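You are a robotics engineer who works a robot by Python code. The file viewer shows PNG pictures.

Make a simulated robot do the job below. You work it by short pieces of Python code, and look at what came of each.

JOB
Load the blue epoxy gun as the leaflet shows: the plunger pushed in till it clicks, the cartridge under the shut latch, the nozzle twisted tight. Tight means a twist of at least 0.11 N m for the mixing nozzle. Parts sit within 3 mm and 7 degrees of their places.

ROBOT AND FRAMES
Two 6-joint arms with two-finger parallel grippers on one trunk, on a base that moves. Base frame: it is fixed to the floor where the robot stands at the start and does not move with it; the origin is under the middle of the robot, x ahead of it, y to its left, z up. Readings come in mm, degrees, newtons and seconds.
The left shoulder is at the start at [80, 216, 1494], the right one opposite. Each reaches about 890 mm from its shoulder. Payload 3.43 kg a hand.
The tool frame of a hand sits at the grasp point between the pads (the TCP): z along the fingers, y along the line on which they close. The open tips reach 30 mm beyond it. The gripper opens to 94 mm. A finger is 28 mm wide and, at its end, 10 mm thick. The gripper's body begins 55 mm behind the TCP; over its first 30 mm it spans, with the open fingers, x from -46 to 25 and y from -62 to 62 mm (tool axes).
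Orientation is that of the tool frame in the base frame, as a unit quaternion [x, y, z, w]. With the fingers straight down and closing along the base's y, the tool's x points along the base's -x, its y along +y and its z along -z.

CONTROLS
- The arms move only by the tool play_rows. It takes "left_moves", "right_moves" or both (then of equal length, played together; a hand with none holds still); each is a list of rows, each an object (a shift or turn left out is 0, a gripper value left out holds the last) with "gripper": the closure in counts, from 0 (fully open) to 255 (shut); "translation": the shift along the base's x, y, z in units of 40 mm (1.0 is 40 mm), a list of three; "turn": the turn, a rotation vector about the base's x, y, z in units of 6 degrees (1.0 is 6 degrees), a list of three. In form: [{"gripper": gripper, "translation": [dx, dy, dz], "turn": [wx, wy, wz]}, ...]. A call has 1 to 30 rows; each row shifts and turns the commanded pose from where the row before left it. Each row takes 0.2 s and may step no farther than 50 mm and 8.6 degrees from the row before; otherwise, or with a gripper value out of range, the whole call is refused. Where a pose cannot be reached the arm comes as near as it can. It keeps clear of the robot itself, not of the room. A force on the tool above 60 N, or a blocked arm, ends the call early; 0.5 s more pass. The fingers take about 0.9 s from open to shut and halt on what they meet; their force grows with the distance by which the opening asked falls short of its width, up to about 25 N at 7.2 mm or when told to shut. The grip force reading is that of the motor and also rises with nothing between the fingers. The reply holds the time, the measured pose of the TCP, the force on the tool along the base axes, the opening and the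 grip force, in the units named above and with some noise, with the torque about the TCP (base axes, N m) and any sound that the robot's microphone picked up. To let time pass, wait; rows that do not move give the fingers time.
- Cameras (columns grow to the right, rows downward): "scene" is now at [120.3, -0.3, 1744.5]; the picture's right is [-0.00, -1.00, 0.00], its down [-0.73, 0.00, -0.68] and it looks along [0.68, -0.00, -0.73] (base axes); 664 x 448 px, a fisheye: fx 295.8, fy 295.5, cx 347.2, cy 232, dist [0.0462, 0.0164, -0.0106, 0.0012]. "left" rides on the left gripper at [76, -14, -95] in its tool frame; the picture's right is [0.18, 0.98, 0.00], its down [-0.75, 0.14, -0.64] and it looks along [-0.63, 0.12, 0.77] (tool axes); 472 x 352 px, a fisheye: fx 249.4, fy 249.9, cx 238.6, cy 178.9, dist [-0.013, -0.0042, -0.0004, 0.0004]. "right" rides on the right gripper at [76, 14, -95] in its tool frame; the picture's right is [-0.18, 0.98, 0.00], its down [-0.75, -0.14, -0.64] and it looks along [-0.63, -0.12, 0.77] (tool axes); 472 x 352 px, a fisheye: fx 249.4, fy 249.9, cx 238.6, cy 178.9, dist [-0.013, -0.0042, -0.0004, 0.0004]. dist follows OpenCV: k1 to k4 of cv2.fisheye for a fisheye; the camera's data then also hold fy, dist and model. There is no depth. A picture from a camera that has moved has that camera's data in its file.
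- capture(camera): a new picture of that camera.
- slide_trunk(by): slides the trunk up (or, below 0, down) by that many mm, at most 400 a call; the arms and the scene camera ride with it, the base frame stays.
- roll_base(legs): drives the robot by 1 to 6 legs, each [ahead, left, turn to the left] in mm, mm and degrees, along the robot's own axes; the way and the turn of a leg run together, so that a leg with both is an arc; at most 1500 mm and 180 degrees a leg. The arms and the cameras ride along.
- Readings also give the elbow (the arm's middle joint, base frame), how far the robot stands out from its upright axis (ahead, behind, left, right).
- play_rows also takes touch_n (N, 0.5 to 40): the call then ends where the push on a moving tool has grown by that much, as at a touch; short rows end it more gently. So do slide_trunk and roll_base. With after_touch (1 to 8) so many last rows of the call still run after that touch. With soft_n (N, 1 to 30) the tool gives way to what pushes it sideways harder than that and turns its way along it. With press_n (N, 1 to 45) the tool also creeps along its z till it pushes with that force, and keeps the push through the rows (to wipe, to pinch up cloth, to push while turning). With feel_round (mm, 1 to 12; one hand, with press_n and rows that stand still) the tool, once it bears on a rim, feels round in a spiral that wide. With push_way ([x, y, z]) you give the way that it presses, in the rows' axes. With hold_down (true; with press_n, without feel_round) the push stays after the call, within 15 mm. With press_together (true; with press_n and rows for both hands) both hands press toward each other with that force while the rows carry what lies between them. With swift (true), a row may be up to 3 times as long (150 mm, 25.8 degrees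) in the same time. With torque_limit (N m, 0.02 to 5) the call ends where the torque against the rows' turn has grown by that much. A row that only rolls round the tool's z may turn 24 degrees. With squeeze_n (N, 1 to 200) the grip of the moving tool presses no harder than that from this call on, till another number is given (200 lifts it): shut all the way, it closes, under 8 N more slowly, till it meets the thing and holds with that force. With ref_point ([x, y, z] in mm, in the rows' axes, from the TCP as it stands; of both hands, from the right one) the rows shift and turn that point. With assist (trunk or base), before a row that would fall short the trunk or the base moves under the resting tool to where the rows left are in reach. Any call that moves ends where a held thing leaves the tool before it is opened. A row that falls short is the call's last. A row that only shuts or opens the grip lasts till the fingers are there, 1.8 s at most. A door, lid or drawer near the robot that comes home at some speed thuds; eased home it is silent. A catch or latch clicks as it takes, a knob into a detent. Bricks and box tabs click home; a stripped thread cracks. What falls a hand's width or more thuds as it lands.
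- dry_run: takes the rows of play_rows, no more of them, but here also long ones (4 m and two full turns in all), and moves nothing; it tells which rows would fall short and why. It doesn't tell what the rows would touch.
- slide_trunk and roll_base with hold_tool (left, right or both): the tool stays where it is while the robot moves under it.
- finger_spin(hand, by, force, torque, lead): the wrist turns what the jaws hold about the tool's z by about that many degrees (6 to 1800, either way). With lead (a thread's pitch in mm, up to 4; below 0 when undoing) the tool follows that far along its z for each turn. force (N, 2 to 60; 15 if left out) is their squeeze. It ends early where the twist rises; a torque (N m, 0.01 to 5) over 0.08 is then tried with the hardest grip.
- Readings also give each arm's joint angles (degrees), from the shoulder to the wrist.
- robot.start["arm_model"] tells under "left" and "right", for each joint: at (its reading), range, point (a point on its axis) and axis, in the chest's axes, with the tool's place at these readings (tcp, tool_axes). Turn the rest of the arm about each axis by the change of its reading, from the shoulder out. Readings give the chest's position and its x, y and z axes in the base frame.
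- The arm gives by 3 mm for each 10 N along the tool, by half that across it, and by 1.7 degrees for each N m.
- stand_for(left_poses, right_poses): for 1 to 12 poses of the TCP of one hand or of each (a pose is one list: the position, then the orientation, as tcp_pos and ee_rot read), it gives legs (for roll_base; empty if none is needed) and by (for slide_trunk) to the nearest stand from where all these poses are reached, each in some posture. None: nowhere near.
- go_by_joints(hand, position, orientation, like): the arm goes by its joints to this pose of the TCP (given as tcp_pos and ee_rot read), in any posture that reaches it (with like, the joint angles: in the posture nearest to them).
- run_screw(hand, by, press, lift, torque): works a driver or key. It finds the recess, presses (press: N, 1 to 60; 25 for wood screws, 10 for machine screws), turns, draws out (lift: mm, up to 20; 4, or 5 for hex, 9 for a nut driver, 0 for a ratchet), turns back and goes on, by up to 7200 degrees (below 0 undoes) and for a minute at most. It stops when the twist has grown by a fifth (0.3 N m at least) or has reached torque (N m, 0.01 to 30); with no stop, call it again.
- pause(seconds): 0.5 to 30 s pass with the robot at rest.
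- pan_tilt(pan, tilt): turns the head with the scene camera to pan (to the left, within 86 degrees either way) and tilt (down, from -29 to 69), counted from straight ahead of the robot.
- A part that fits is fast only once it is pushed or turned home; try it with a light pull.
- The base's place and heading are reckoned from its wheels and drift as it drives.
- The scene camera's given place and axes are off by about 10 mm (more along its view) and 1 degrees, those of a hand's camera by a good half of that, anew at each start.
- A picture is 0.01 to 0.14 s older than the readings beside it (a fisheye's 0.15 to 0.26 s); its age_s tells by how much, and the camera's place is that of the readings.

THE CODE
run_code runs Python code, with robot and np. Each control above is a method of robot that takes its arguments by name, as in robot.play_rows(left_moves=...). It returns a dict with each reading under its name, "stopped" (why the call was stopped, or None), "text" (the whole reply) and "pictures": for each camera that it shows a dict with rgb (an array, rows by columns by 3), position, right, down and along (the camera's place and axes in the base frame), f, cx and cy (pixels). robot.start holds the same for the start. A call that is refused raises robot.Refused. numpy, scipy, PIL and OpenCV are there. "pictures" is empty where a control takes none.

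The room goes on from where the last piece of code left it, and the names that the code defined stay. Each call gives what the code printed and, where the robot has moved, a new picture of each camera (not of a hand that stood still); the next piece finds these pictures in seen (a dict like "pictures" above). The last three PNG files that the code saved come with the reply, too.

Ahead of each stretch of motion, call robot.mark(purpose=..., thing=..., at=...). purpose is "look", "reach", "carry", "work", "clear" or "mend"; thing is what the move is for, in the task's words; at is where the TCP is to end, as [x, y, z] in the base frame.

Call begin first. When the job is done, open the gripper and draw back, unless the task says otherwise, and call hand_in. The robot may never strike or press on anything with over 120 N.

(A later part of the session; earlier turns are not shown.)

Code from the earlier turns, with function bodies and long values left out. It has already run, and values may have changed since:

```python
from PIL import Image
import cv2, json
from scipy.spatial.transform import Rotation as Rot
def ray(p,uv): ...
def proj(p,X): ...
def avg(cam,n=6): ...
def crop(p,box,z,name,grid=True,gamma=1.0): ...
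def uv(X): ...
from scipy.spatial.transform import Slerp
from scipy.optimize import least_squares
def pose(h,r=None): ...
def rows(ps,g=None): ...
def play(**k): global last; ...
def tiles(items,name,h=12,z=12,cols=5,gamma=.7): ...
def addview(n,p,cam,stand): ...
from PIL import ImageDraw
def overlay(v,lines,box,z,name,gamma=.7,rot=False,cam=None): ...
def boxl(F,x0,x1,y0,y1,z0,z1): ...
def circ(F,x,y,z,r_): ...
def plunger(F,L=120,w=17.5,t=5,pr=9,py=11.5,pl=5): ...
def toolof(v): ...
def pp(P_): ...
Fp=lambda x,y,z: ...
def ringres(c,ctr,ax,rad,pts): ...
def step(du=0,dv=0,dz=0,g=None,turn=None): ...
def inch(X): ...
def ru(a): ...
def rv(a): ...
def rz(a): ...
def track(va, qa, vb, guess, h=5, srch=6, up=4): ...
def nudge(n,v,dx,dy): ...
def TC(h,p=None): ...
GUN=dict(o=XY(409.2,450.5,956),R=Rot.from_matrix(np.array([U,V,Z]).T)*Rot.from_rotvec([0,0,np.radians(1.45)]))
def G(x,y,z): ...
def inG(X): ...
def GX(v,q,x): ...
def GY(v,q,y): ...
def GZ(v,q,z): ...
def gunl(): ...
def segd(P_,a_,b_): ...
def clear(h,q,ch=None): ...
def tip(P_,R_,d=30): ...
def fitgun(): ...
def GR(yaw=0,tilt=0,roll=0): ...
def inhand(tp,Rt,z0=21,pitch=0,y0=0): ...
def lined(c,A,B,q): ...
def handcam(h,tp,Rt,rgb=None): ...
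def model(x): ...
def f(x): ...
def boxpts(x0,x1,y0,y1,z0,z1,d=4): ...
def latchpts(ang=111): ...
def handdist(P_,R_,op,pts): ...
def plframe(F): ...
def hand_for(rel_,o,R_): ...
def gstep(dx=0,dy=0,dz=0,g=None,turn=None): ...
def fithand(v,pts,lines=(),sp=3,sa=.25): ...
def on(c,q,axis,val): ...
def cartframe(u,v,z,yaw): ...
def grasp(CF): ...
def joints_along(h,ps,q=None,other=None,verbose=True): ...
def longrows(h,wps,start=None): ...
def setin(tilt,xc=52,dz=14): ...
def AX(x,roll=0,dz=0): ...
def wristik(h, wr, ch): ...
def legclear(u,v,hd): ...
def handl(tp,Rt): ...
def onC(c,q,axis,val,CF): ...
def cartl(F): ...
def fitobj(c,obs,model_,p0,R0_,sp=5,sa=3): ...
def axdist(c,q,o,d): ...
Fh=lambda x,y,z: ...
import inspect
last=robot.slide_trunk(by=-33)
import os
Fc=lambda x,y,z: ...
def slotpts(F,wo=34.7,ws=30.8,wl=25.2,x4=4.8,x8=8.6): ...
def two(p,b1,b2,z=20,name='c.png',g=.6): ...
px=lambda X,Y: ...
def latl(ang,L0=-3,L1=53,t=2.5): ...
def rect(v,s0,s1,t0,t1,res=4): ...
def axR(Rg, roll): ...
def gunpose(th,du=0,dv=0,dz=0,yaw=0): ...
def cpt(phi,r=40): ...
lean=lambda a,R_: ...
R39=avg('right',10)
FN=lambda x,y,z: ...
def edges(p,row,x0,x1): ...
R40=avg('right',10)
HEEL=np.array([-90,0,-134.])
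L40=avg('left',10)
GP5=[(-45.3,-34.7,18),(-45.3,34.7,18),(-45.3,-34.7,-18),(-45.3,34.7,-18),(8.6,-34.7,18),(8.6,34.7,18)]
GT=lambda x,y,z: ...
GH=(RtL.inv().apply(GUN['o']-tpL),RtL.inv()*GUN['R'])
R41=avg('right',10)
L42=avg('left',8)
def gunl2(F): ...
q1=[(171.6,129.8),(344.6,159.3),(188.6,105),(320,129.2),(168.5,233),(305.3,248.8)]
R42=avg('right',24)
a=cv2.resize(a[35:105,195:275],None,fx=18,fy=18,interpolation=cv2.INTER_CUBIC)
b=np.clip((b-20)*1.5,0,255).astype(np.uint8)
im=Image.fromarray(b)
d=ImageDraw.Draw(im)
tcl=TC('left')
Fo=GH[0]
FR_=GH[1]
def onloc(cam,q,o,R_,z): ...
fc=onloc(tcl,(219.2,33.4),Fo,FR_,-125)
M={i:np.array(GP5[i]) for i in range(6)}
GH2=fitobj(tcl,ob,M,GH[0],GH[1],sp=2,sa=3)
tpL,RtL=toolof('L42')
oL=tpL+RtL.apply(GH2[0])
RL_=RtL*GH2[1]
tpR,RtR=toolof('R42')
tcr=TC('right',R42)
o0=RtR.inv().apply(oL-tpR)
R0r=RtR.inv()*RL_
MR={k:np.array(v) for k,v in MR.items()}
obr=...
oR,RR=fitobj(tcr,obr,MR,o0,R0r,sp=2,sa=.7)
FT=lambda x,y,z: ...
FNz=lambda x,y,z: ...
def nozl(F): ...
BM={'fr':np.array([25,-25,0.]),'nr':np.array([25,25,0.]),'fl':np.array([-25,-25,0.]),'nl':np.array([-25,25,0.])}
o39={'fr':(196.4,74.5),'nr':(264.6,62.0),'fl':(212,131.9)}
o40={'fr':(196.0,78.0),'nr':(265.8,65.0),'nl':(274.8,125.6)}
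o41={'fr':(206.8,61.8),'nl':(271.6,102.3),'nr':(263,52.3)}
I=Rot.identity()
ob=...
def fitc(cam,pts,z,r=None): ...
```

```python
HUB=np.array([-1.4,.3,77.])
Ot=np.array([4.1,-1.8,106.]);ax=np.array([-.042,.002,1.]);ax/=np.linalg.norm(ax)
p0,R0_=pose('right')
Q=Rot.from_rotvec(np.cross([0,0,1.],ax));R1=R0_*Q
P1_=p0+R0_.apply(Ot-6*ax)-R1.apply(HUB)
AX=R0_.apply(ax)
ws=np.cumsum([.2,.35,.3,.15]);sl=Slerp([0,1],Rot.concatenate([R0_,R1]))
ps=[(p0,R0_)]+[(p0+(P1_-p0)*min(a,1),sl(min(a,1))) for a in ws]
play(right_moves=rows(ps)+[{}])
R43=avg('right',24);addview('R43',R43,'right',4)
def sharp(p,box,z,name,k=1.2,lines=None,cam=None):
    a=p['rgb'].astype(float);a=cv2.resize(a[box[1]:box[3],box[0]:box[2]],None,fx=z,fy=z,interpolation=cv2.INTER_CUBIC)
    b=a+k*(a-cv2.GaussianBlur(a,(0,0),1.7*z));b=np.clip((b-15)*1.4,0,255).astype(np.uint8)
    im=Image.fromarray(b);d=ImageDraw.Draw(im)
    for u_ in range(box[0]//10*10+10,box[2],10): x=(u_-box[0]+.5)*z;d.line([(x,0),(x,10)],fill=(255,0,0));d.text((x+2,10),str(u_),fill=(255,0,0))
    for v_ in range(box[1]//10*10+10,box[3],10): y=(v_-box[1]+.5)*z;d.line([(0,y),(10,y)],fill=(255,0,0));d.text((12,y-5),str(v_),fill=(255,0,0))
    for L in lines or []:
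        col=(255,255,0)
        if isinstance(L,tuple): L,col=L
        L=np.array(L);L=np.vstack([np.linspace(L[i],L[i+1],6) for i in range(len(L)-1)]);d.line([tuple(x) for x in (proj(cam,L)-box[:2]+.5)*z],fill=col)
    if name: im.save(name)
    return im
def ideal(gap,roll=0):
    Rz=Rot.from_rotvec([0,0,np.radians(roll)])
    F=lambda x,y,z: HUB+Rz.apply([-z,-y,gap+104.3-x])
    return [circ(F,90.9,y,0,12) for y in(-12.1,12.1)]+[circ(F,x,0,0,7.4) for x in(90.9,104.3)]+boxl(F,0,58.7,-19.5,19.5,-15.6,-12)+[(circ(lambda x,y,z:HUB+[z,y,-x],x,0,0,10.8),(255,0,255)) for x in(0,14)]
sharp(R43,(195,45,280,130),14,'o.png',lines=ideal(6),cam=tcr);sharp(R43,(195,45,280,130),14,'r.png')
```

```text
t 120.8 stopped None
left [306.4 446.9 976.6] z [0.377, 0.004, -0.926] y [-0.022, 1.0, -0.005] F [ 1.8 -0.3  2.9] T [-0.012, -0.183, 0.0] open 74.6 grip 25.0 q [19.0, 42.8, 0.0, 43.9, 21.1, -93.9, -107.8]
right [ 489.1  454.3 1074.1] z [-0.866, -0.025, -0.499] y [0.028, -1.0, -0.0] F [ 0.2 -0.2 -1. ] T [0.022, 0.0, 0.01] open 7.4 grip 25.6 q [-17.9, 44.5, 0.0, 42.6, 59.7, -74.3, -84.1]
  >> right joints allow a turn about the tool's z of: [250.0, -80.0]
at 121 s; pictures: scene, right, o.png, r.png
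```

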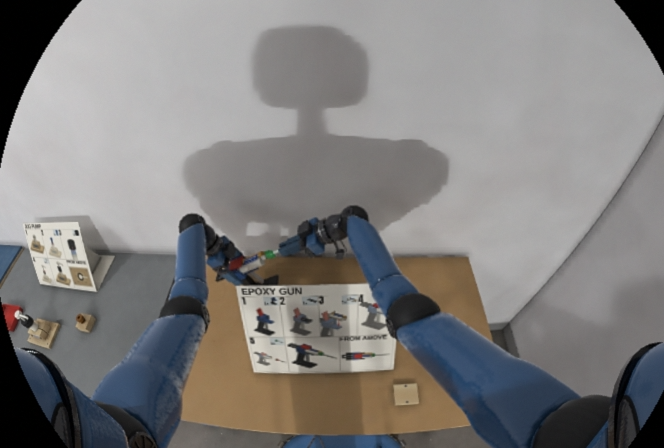

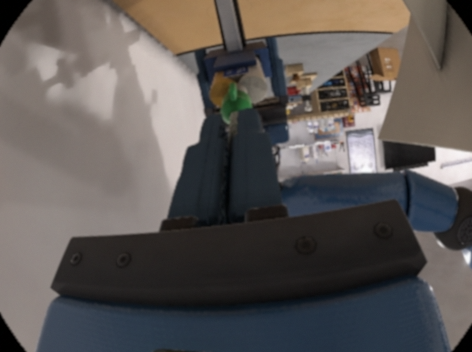

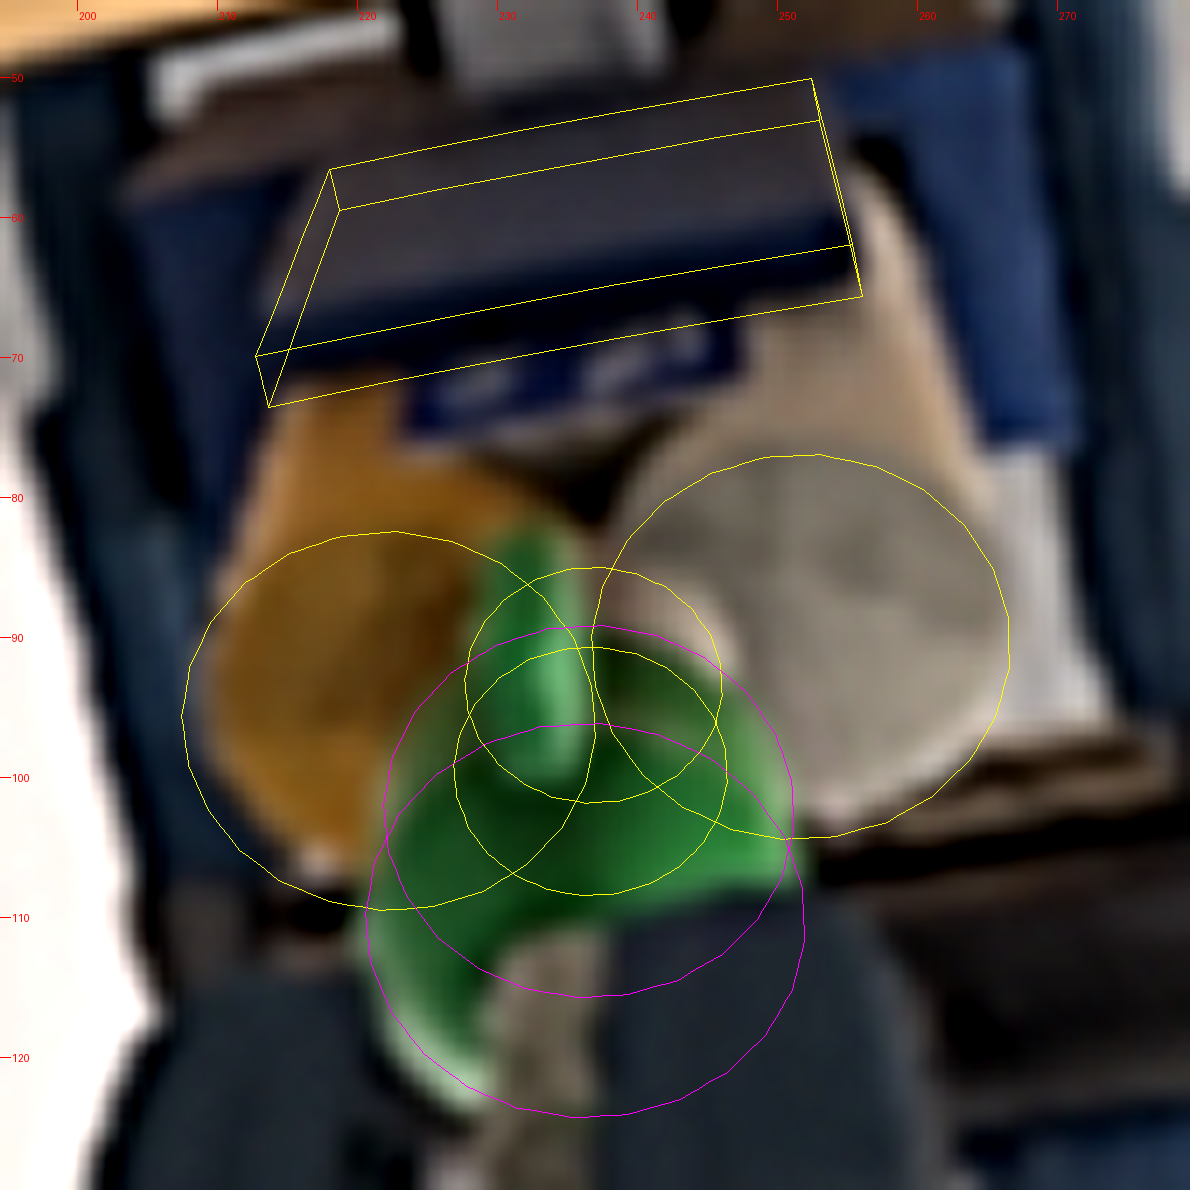

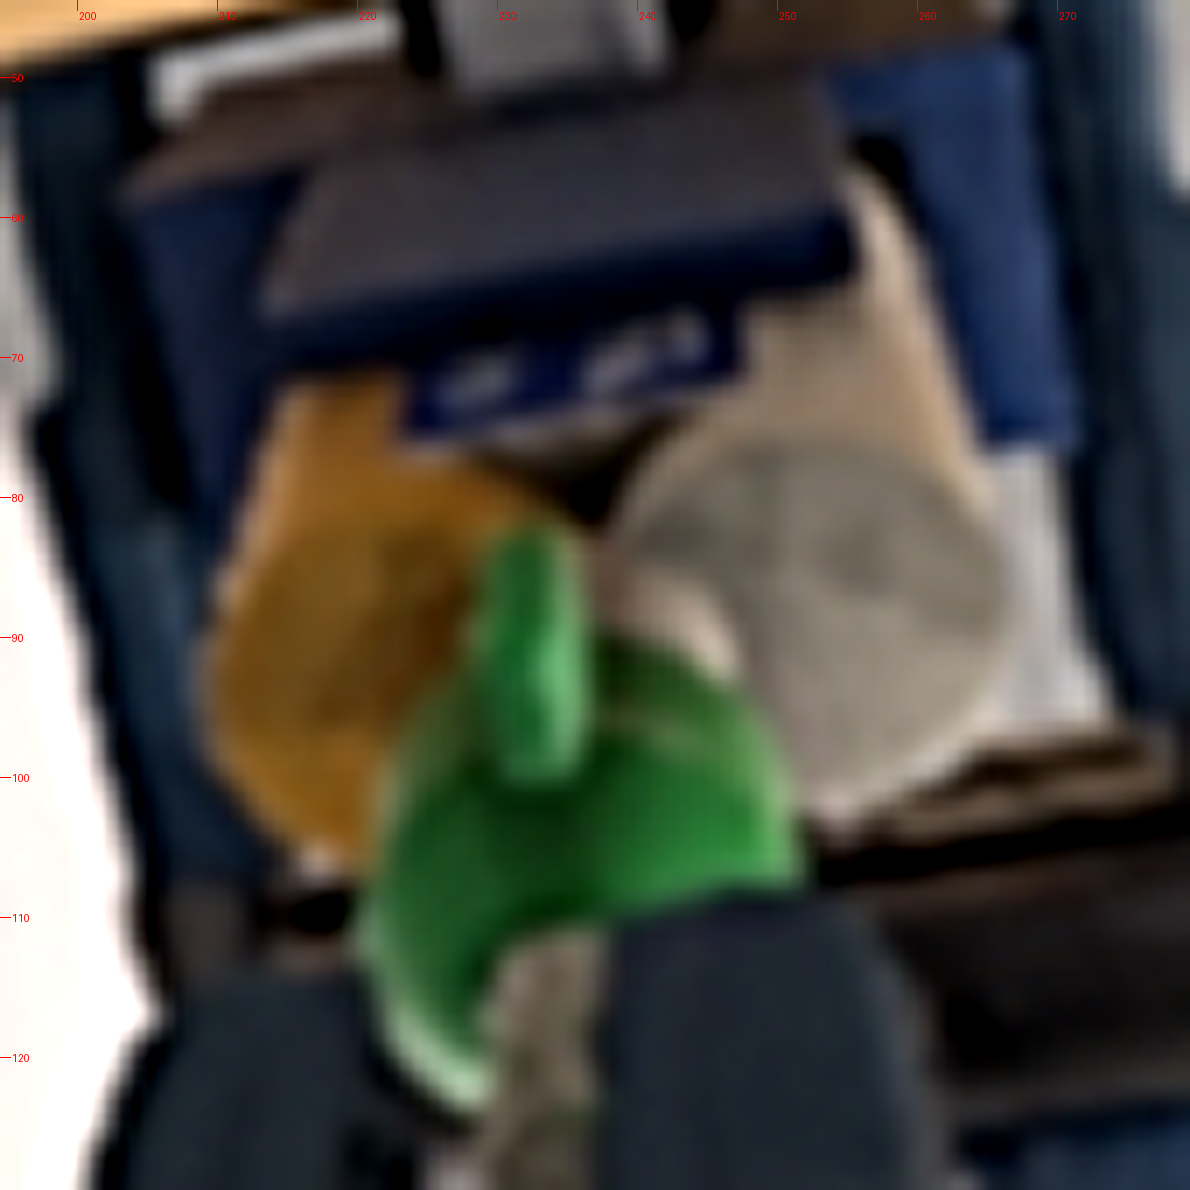

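```python
def tstep(h,d=(0,0,0),roll=0,g=None,R_=None):
    R_=R_ or pose(h)[1];o={'translation':(R_.apply(d)/40).tolist()}
    if roll: o['turn']=(R_.apply([0,0,roll])/6).tolist()
    if g is not None: o['gripper']=g
    return o
robot.mark(purpose='carry',thing='mixing nozzle',at=(pose('right')[0]+AX*19).tolist())
pA=pose('right')[0]
play(right_moves=[tstep('right',(.4,.6,1.5))]+[tstep('right',(0,0,d)) for d in[2,2,2,2,2.5,2.5,2.5,2.5,2,2,2,2]],touch_n=3)
print(pose('right')[1].inv().apply(pose('right')[0]-pA))
R44=avg('right',20);addview('R44',R44,'right',4);L44=avg('left',6)
sharp(R44,(195,45,280,130),14,'r.png')
```

```text
t 122.3 stopped stopped in row 5 (right hand): the force on the tool changed by as much as was asked; the commanded pose now lies on the row's line, as far along as the tool got
left [306.  446.8 976.6] z [0.38, 0.003, -0.925] y [-0.022, 1.0, -0.005] F [-0.3  0.5  1.4] T [0.0, -0.022, 0.0] open 74.6 grip 25.0 q [19.0, 42.8, 0.0, 43.9, 21.2, -93.9, -107.9]
right [ 484.4  454.5 1068.9] z [-0.866, -0.025, -0.499] y [0.028, -1.0, -0.0] F [ 0.8 -0.7  0.7] T [-0.027, 0.013, 0.02] open 7.4 grip 24.9 q [-18.3, 45.1, 0.0, 40.9, 59.9, -73.3, -84.9]
  >> right joints allow a turn about the tool's z of: [250.0, -80.0]
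  >> stopped in row 5 (right hand): the force on the tool changed by as much as was asked; the commanded pose now lies on the row's line, as far along as the tool got
[ 2.2 -0.3  6.7]
at 122 s; pictures: scene, right, r.png
```

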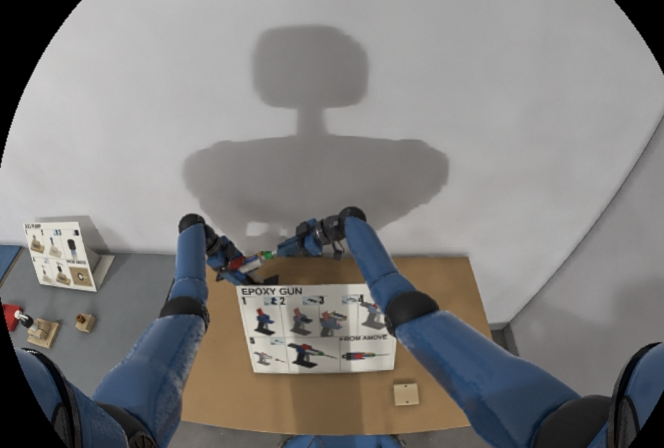

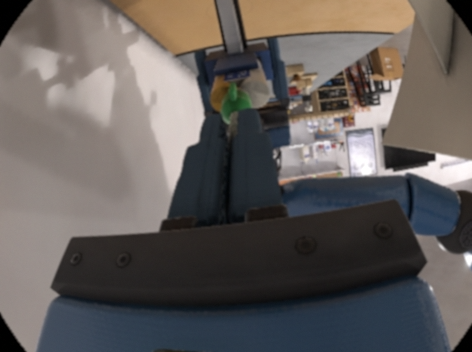

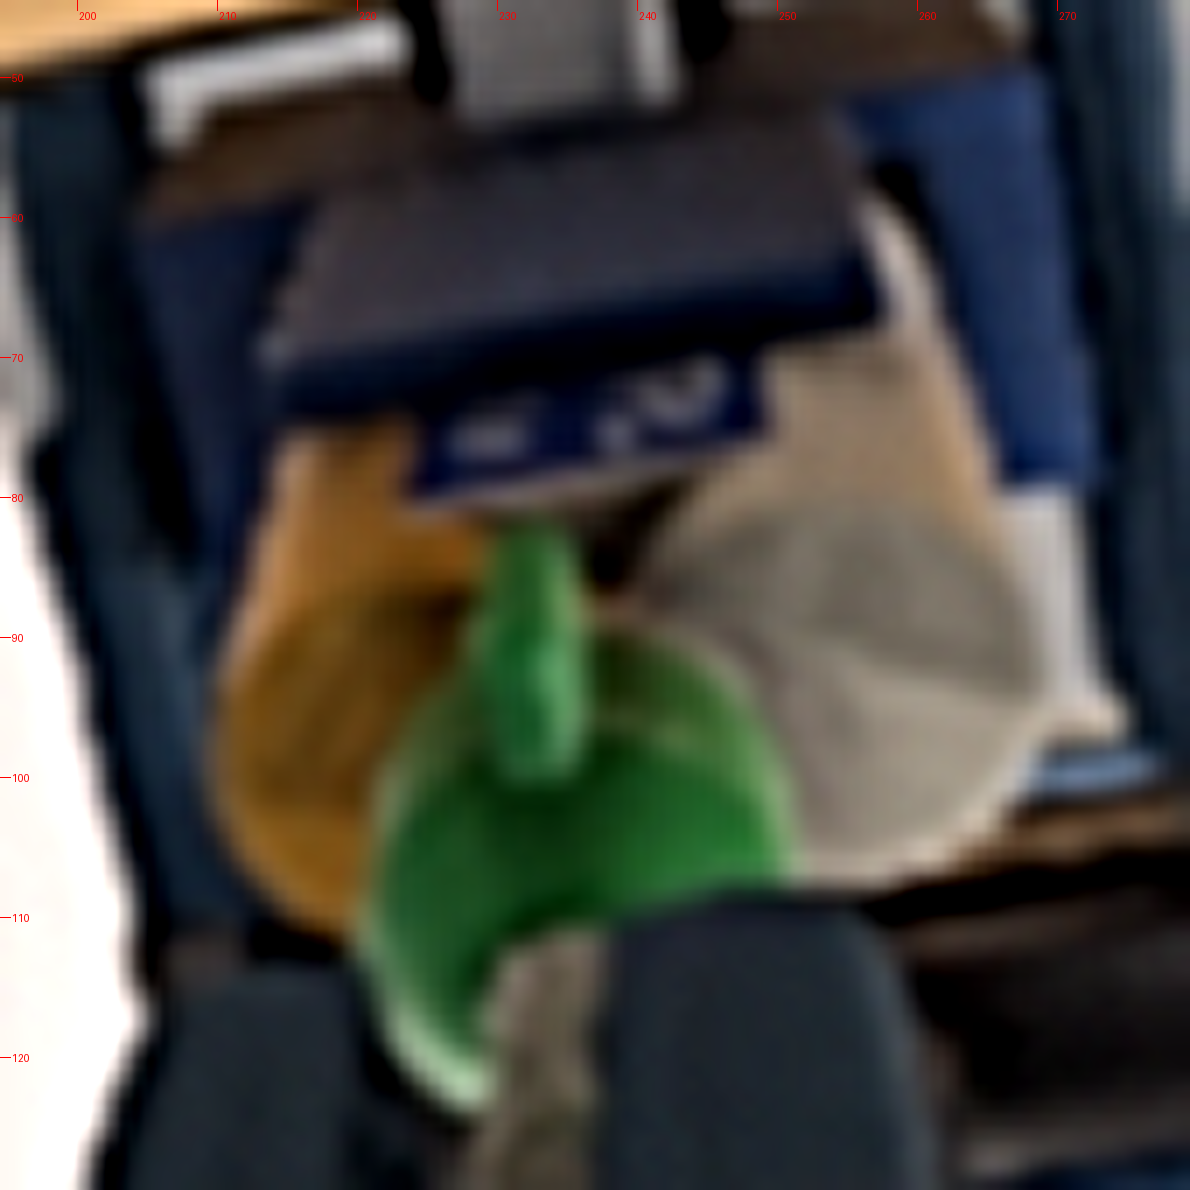

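```python
def ideal(gap,dx=0,dy=0,roll=0,rb=11.8,yb=12):
    Rz=Rot.from_rotvec([0,0,np.radians(roll)])
    F=lambda x,y,z: HUB+[dx,dy,0]+Rz.apply([-z,-y,gap+104.3-x])
    return [circ(F,90.9,y,0,rb) for y in(-yb,yb)]+[circ(F,x,0,0,7.4) for x in(90.9,)]+boxl(F,0,58.7,-19.5,19.5,-15.8,-12)+[[F(79.7,-11.1,-12.2),F(79.7,11.1,-12.2)]]+[(circ(lambda x,y,z:HUB+[z,y,-x],x,0,0,10.8),(255,0,255)) for x in(0,)]
a=sharp(R44,(200,55,276,125),12,None,lines=ideal(0),cam=tcr);b=sharp(R44,(200,55,276,125),12,None,lines=ideal(0,0,1.8),cam=tcr)
Image.fromarray(np.hstack([np.array(a),np.array(b)])).save('o.png')
Image.fromarray(np.hstack([L42['rgb'][:260,150:360],L44['rgb'][:260,150:360]])).resize((1680,1040),Image.BICUBIC).save('l.png')
```

```text
at 122 s; pictures: o.png, l.png
```

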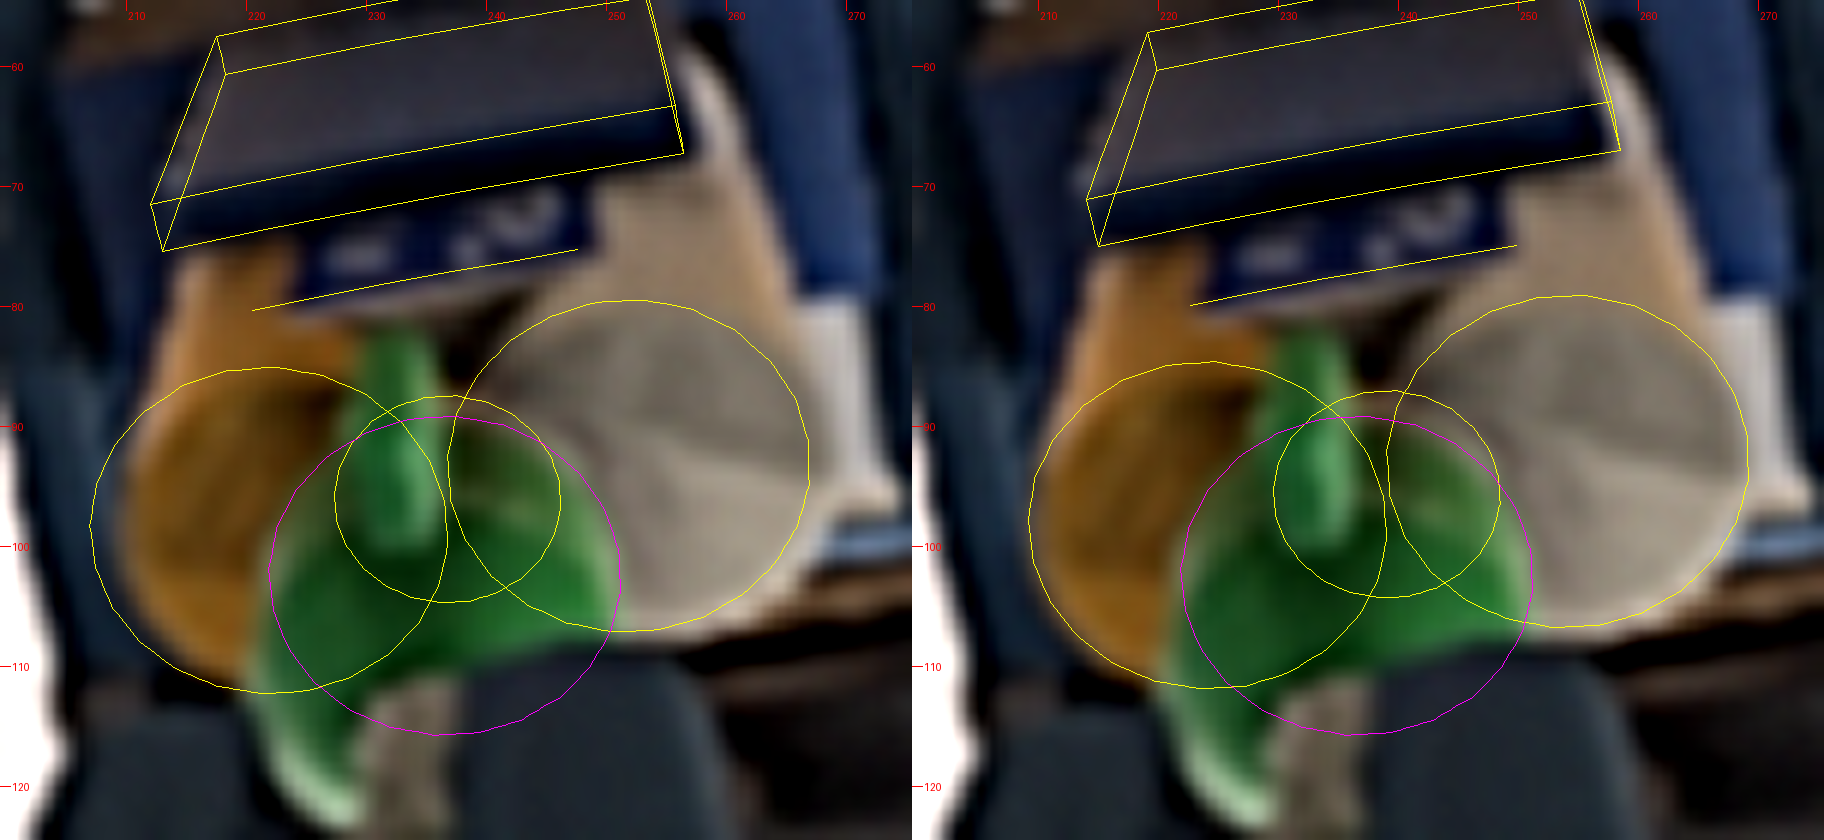

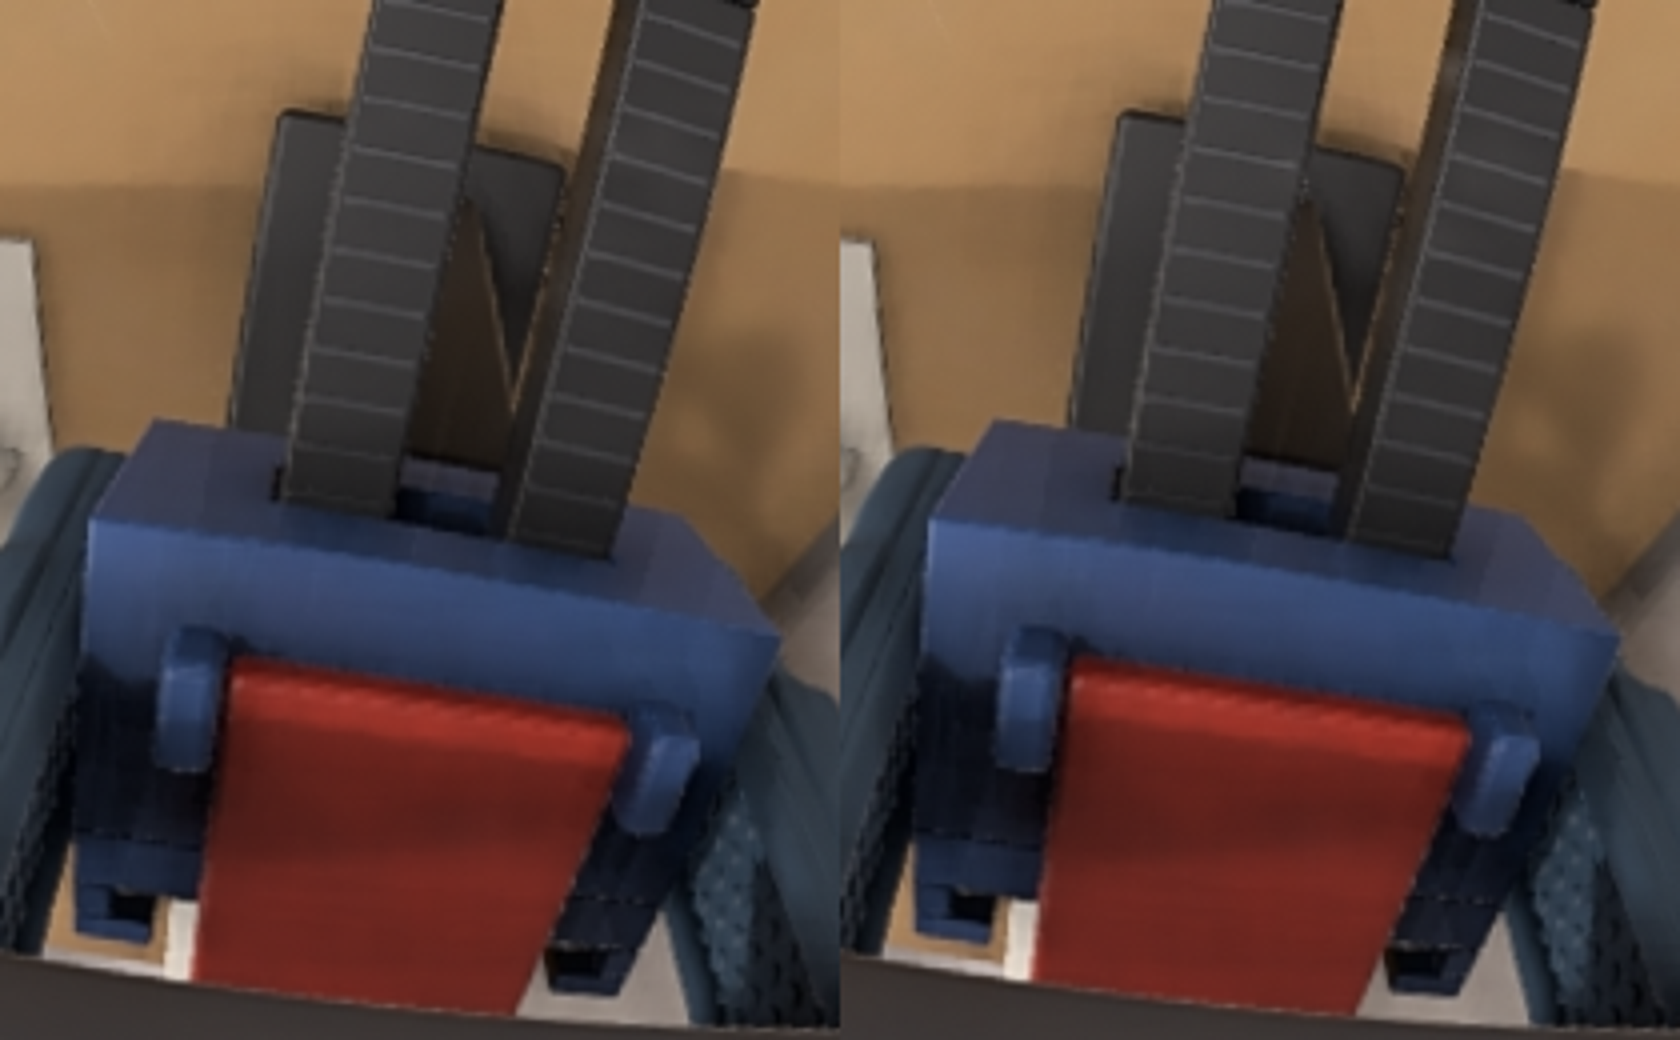

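```python
pA=pose('right')[0]
play(right_moves=[tstep('right',(0,1.4,-.8)),tstep('right',(0,.8,0))]+[tstep('right',(0,0,d)) for d in[1,1.5,2,2,2.5,2.5,2.5,2,2,2]],touch_n=3.5)
print(pose('right')[1].inv().apply(pose('right')[0]-pA))
R45=avg('right',20);addview('R45',R45,'right',4);L45=avg('left',6)
adv=pose('right')[1].inv().apply(pose('right')[0]-pA)[2]
a=sharp(R45,(200,55,276,125),12,None,lines=ideal(-adv),cam=tcr);b=sharp(R45,(200,55,276,125),12,None)
Image.fromarray(np.hstack([np.array(a),np.array(b)])).save('o.png')
```

```text
t 124.8 stopped stopped in row 10 (right hand): the force on the tool changed by as much as was asked; the commanded pose now lies on the row's line, as far along as the tool got
left [306.3 446.9 976.6] z [0.379, 0.005, -0.925] y [-0.022, 1.0, -0.004] F [1.  0.6 0.6] T [0.008, 0.085, 0.05] open 74.6 grip 24.8 q [18.9, 42.8, 0.0, 44.1, 21.1, -93.9, -107.7]
right [ 476.   451.1 1065.4] z [-0.868, -0.023, -0.497] y [0.027, -1.0, -0.0] F [-1.3 -0.4  0.4] T [0.004, 0.098, 0.0] open 7.4 grip 25.2 q [-19.1, 45.6, 0.0, 39.1, 60.4, -71.9, -85.8]
  >> right joints allow a turn about the tool's z of: [250.0, -80.0]
  >> stopped in row 10 (right hand): the force on the tool changed by as much as was asked; the commanded pose now lies on the row's line, as far along as the tool got
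[-1.1  3.2  9. ]
at 125 s; pictures: scene, right, o.png
```

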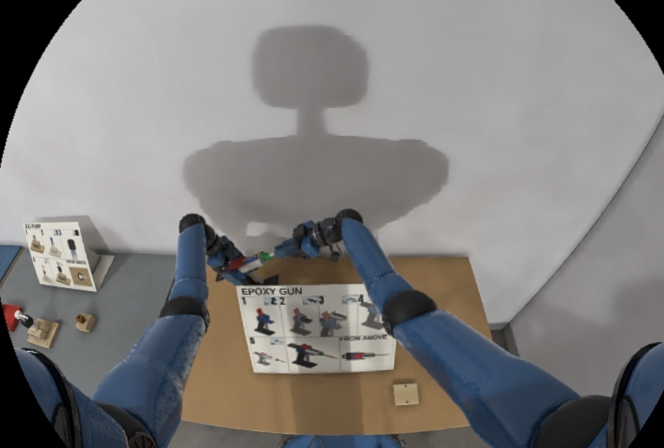

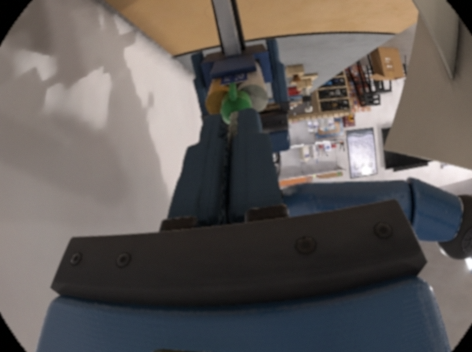

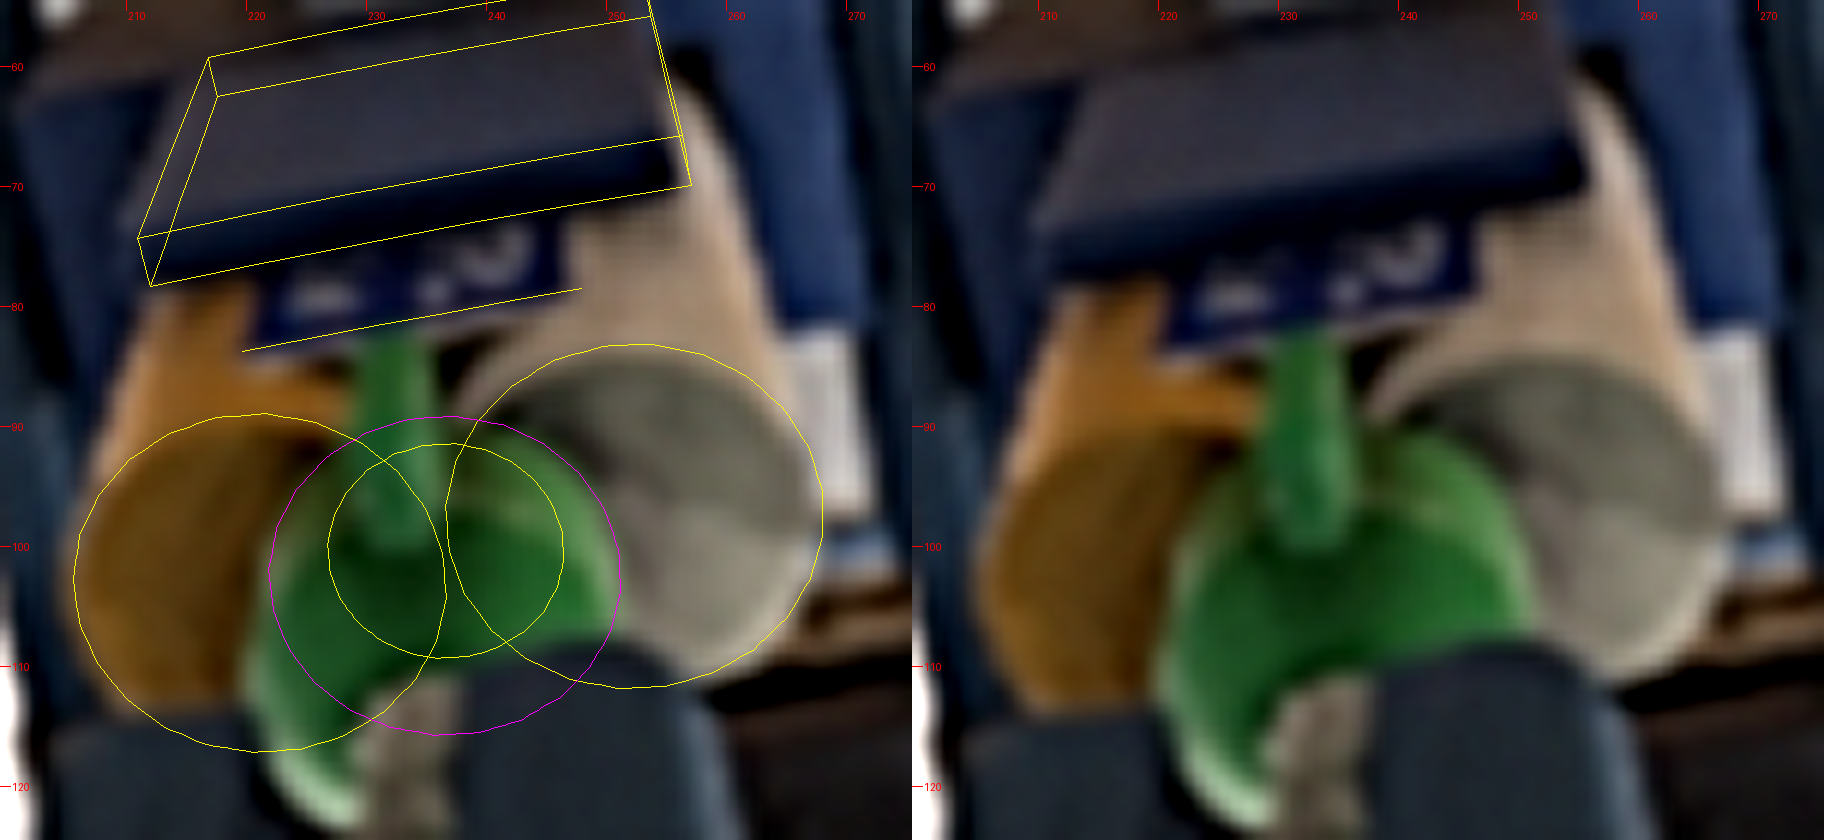

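```python
q=np.array(last['right_joint angles']);print([(a,clear('right',q+np.array([0,0,0,0,0,0,a]))[1]) for a in range(0,260,20)])
def tz(n=1,T=None):
    r=T or last;return np.round(pose('right',r)[1].inv().apply(r['right_wrist_torque']),3),np.round(pose('right',r)[1].inv().apply(r['right_ft_force']),1)
print(tz())
p_on,R_on=pose('right');AX=R_on.apply([0,0,1])
def twist(angs,**k):
    p,R_=pose('right');ax_=R_.apply([0,0,1])
    play(right_moves=[{'turn':(ax_*a/6).tolist()} for a in angs],ref_point=R_.apply([-1.2,.2,0]).tolist(),**k)
    p,R_=pose('right');print('roll',round(np.degrees((R_on.inv()*R_).as_rotvec()[2]),1),'hub',R_on.inv().apply(p+R_.apply(HUB)-p_on-R_on.apply(HUB)),tz())
d=robot.dry_run(right_moves=[{'turn':(AX*20/6).tolist()}]*12);print(d['text'][:300])
```

```text
[(0, 68), (20, 62), (40, 41), (60, 29), (80, 34), (100, 28), (120, 45), (140, 64), (160, 63), (180, 67), (200, 55), (220, 52), (240, 67)]
(array([ 0. , -0.1, -0. ]), array([-1. ,  0.3,  0.9]))
every row is in reach
at 125 s; pictures: scene
```

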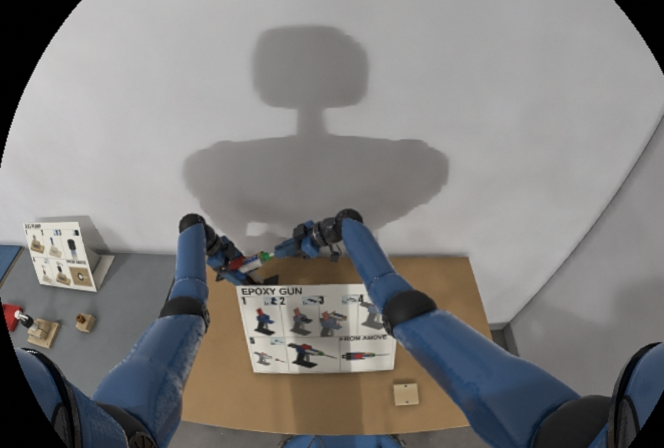

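```python
np.set_printoptions(precision=3,suppress=True)
robot.mark(purpose='work',thing='mixing nozzle',at=(p_on+AX*3).tolist())
twist([3]+[6]*20,press_n=4,torque_limit=.14)
R46=avg('right',12);addview('R46',R46,'right',4)
sharp(R46,(190,50,286,146),10,'r.png',k=.6)
```

```text
t 129.4 stopped None
left [306.661 446.853 976.6  ] z [0.375, 0.005, -0.927] y [-0.023, 1.0, -0.004] F [0.435 1.346 0.8  ] T [-0.028, 0.103, 0.02] open 74.6 grip 24.7 q [18.9, 42.8, 0.0, 44.0, 20.9, -93.8, -107.7]
right [ 474.474  450.441 1066.2  ] z [-0.873, -0.025, -0.487] y [-0.425, 0.531, 0.733] F [ 1.479 -0.389  5.6  ] T [-0.094, 0.491, 0.26] open 7.4 grip 25.1 q [-19.3, 45.4, 0.0, 39.3, 61.0, -71.7, 37.0]
  >> right joints allow a turn about the tool's z of: [130.0, -210.0]
roll 122.8 hub [-0.391 -0.903  0.974] (array([-0.27 ,  0.491, -0.057]), array([ 2.6,  3.3, -4. ]))
at 129 s; pictures: scene, right, r.png
```

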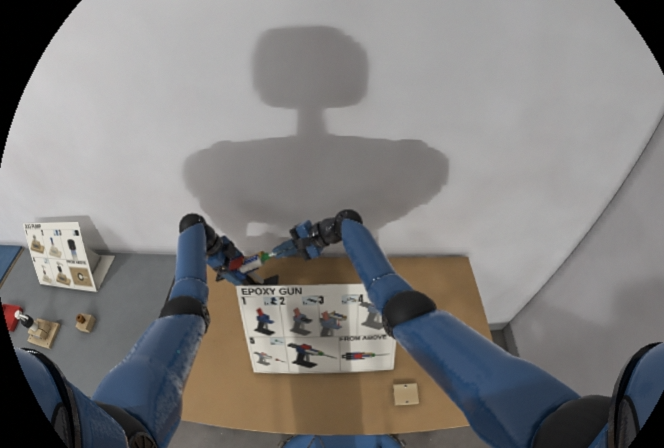

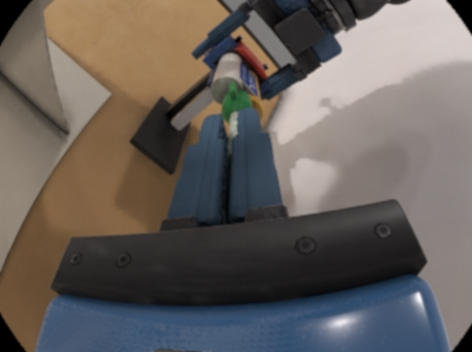

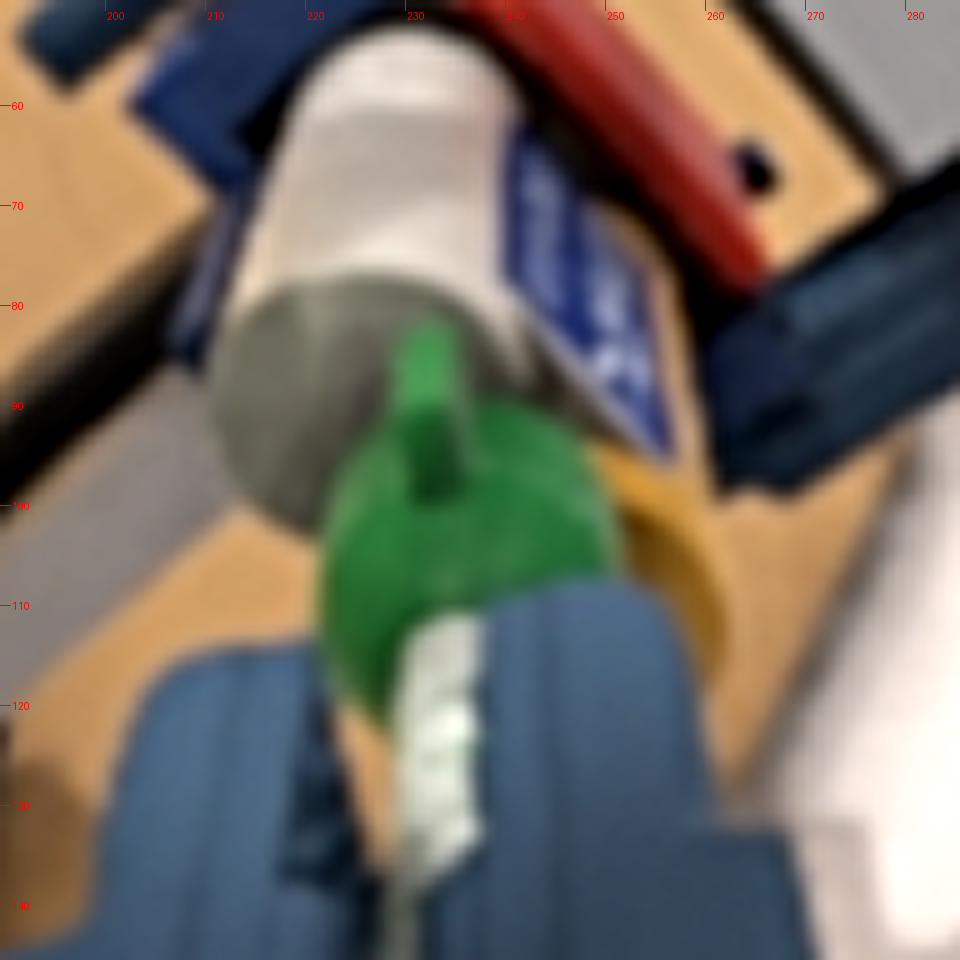

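```python
up=R_on.apply([-1,0,0])
def twist(angs,off=(-1.6,.2),shift=None,**k):
    p,R_=pose('right');ax_=R_.apply([0,0,1])
    rw=[{'turn':(ax_*a/6).tolist()} for a in angs]
    if shift is not None:
        for i in range(3): rw[i]['translation']=(np.array(shift)/120).tolist()
    play(right_moves=rw,ref_point=R_.apply([off[0],off[1],0]).tolist(),**k)
    p,R_=pose('right');print('q7',last['right_joint angles'][6],'hub',R_on.inv().apply(p+R_.apply(HUB)-p_on-R_on.apply(HUB)),tz(),'F0',R_on.inv().apply(last['right_ft_force']),'T0',R_on.inv().apply(last['right_wrist_torque']))
twist([4]+[6]*20,shift=up*.8,press_n=4,torque_limit=.11)
R47=avg('right',12);addview('R47',R47,'right',4)
sharp(R47,(190,50,286,146),10,'r.png',k=.6)
```

```text
t 136.7 stopped None
left [305.9   446.891 976.6  ] z [0.376, 0.003, -0.927] y [-0.024, 1.0, -0.006] F [-0.535 -0.184  0.4  ] T [-0.05, 0.08, 0.06] open 74.6 grip 24.5 q [18.9, 42.7, 0.0, 44.1, 21.0, -93.9, -107.7]
right [ 474.548  452.186 1065.6  ] z [-0.874, -0.033, -0.485] y [0.431, 0.407, -0.805] F [ 2.15  -0.383  2.4  ] T [0.144, -0.048, -0.06] open 7.7 grip 25.3 q [-19.2, 47.0, 0.0, 36.0, 61.6, -71.5, 159.3]
  >> right joints allow a turn about the tool's z of: [10.0, -330.0]
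q7 159.3 hub [0.272 0.461 1.155] (array([-0.096,  0.091, -0.095]), array([-0. , -1.2, -3. ])) F0 [-1.021  0.44  -3.049] T0 [ 0.123  0.052 -0.094]
at 137 s; pictures: scene, right, r.png
```

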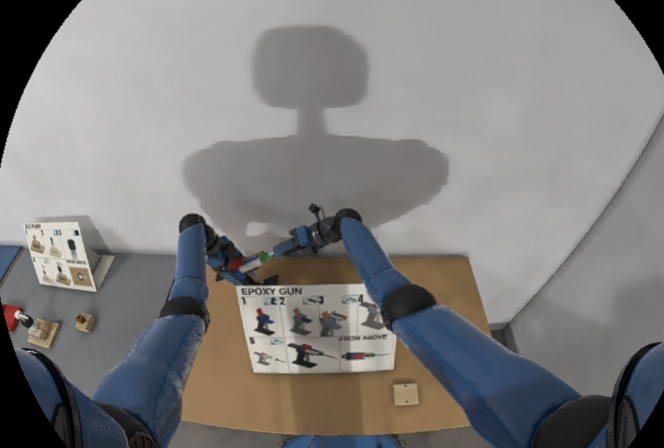

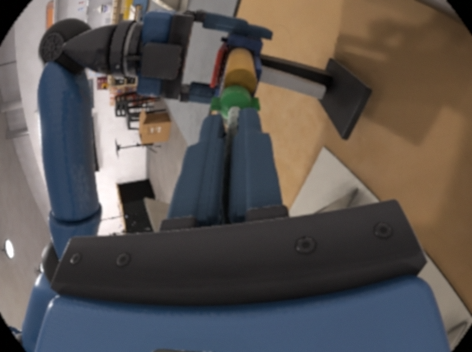

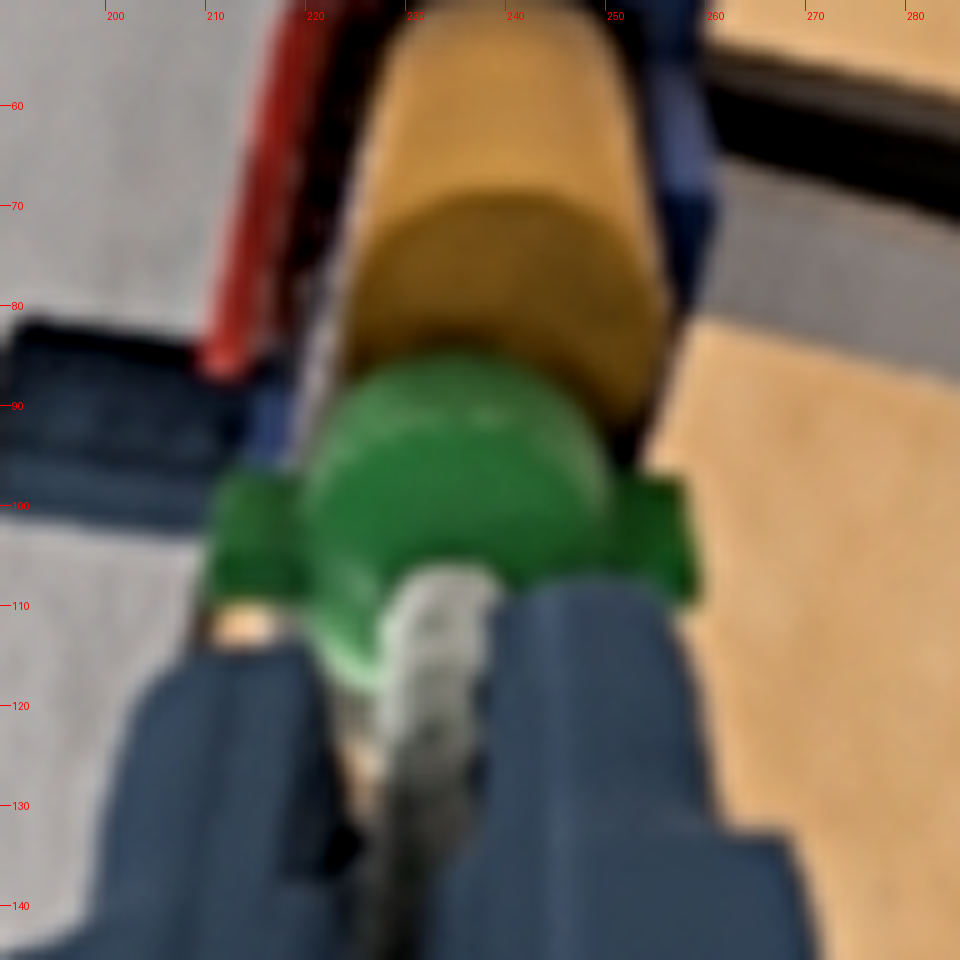

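```python
Ts=[]
for i in range(3):
    r=robot.pause(seconds=.5);Ts.append(tz(T=r)[0]);print(r['t'],tz(T=r),r['left_wrist_torque'])
last=r;print(r['text'])
R47=avg('right',20);addview('R47',R47,'right',4)
S47=avg('scene',16);crop(S47,(205,215,325,295),12,'s.png',gamma=.8)
Image.fromarray(R47['rgb']).resize((1416,1056),Image.BICUBIC).save('r.png')
```

```text
137.2 (array([-0.011,  0.04 , -0.136]), array([-0.1, -1.7, -4.7])) [0.11, 0.1, 0.11]
137.7 (array([-0.02 ,  0.072, -0.133]), array([ 0.1, -1.7, -4.7])) [0.12, 0.06, 0.08]
138.2 (array([-0.024,  0.08 , -0.128]), array([-0.2, -1.8, -4.4])) [0.12, 0.08, 0.12]
t: 138.2
left_tcp_pos: [906.3, 79.2, 976.6]
left_ee_rot: [0.509, 0.839, -0.102, 0.162]
left_ft_force: [-1.1, 1.3, 0.2]
left_mean force: [-0.65, 1.97, 0.17]
left_wrist_torque: [0.12, 0.08, 0.12]
left_opening: 74.6
left_grasp_force: 24.8
left_joint angles: [18.9, 42.8, 0.0, 44.0, 20.9, -93.9, -107.6]
left_elbow: [650.7, -73.9, 1219.7]
right_tcp_pos: [985.4, -69.9, 1065.4]
right_ee_rot: [0.778, 0.37, -0.026, -0.507]
right_ft_force: [0.7, -3.2, 3.5]
right_mean force: [0.84, -3.05, 3.24]
right_wrist_torque: [0.08, -0.13, -0.01]
right_opening: 7.6
right_grasp_force: 24.9
right_joint angles: [-19.1, 47.4, 0.0, 35.1, 61.8, -71.4, 159.2]
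right_elbow: [852.5, -446.4, 1240.6]
trunk travel left (down, up): [-792.0, 48.0]
robot x, y, heading: [479.7, -496.1, 26.3]
stands out: [747.0, 406.0, 468.0, 365.0]
chest position: [481.1, -496.9, 1460.7]
chest axes: [[0.8966, 0.4428, 0.0001], [-0.4428, 0.8966, 0.0003], [0.0, -0.0004, 1.0]]
head pan, tilt: [-0.1, 47.1]
at 138 s; pictures: scene, s.png, r.png
```

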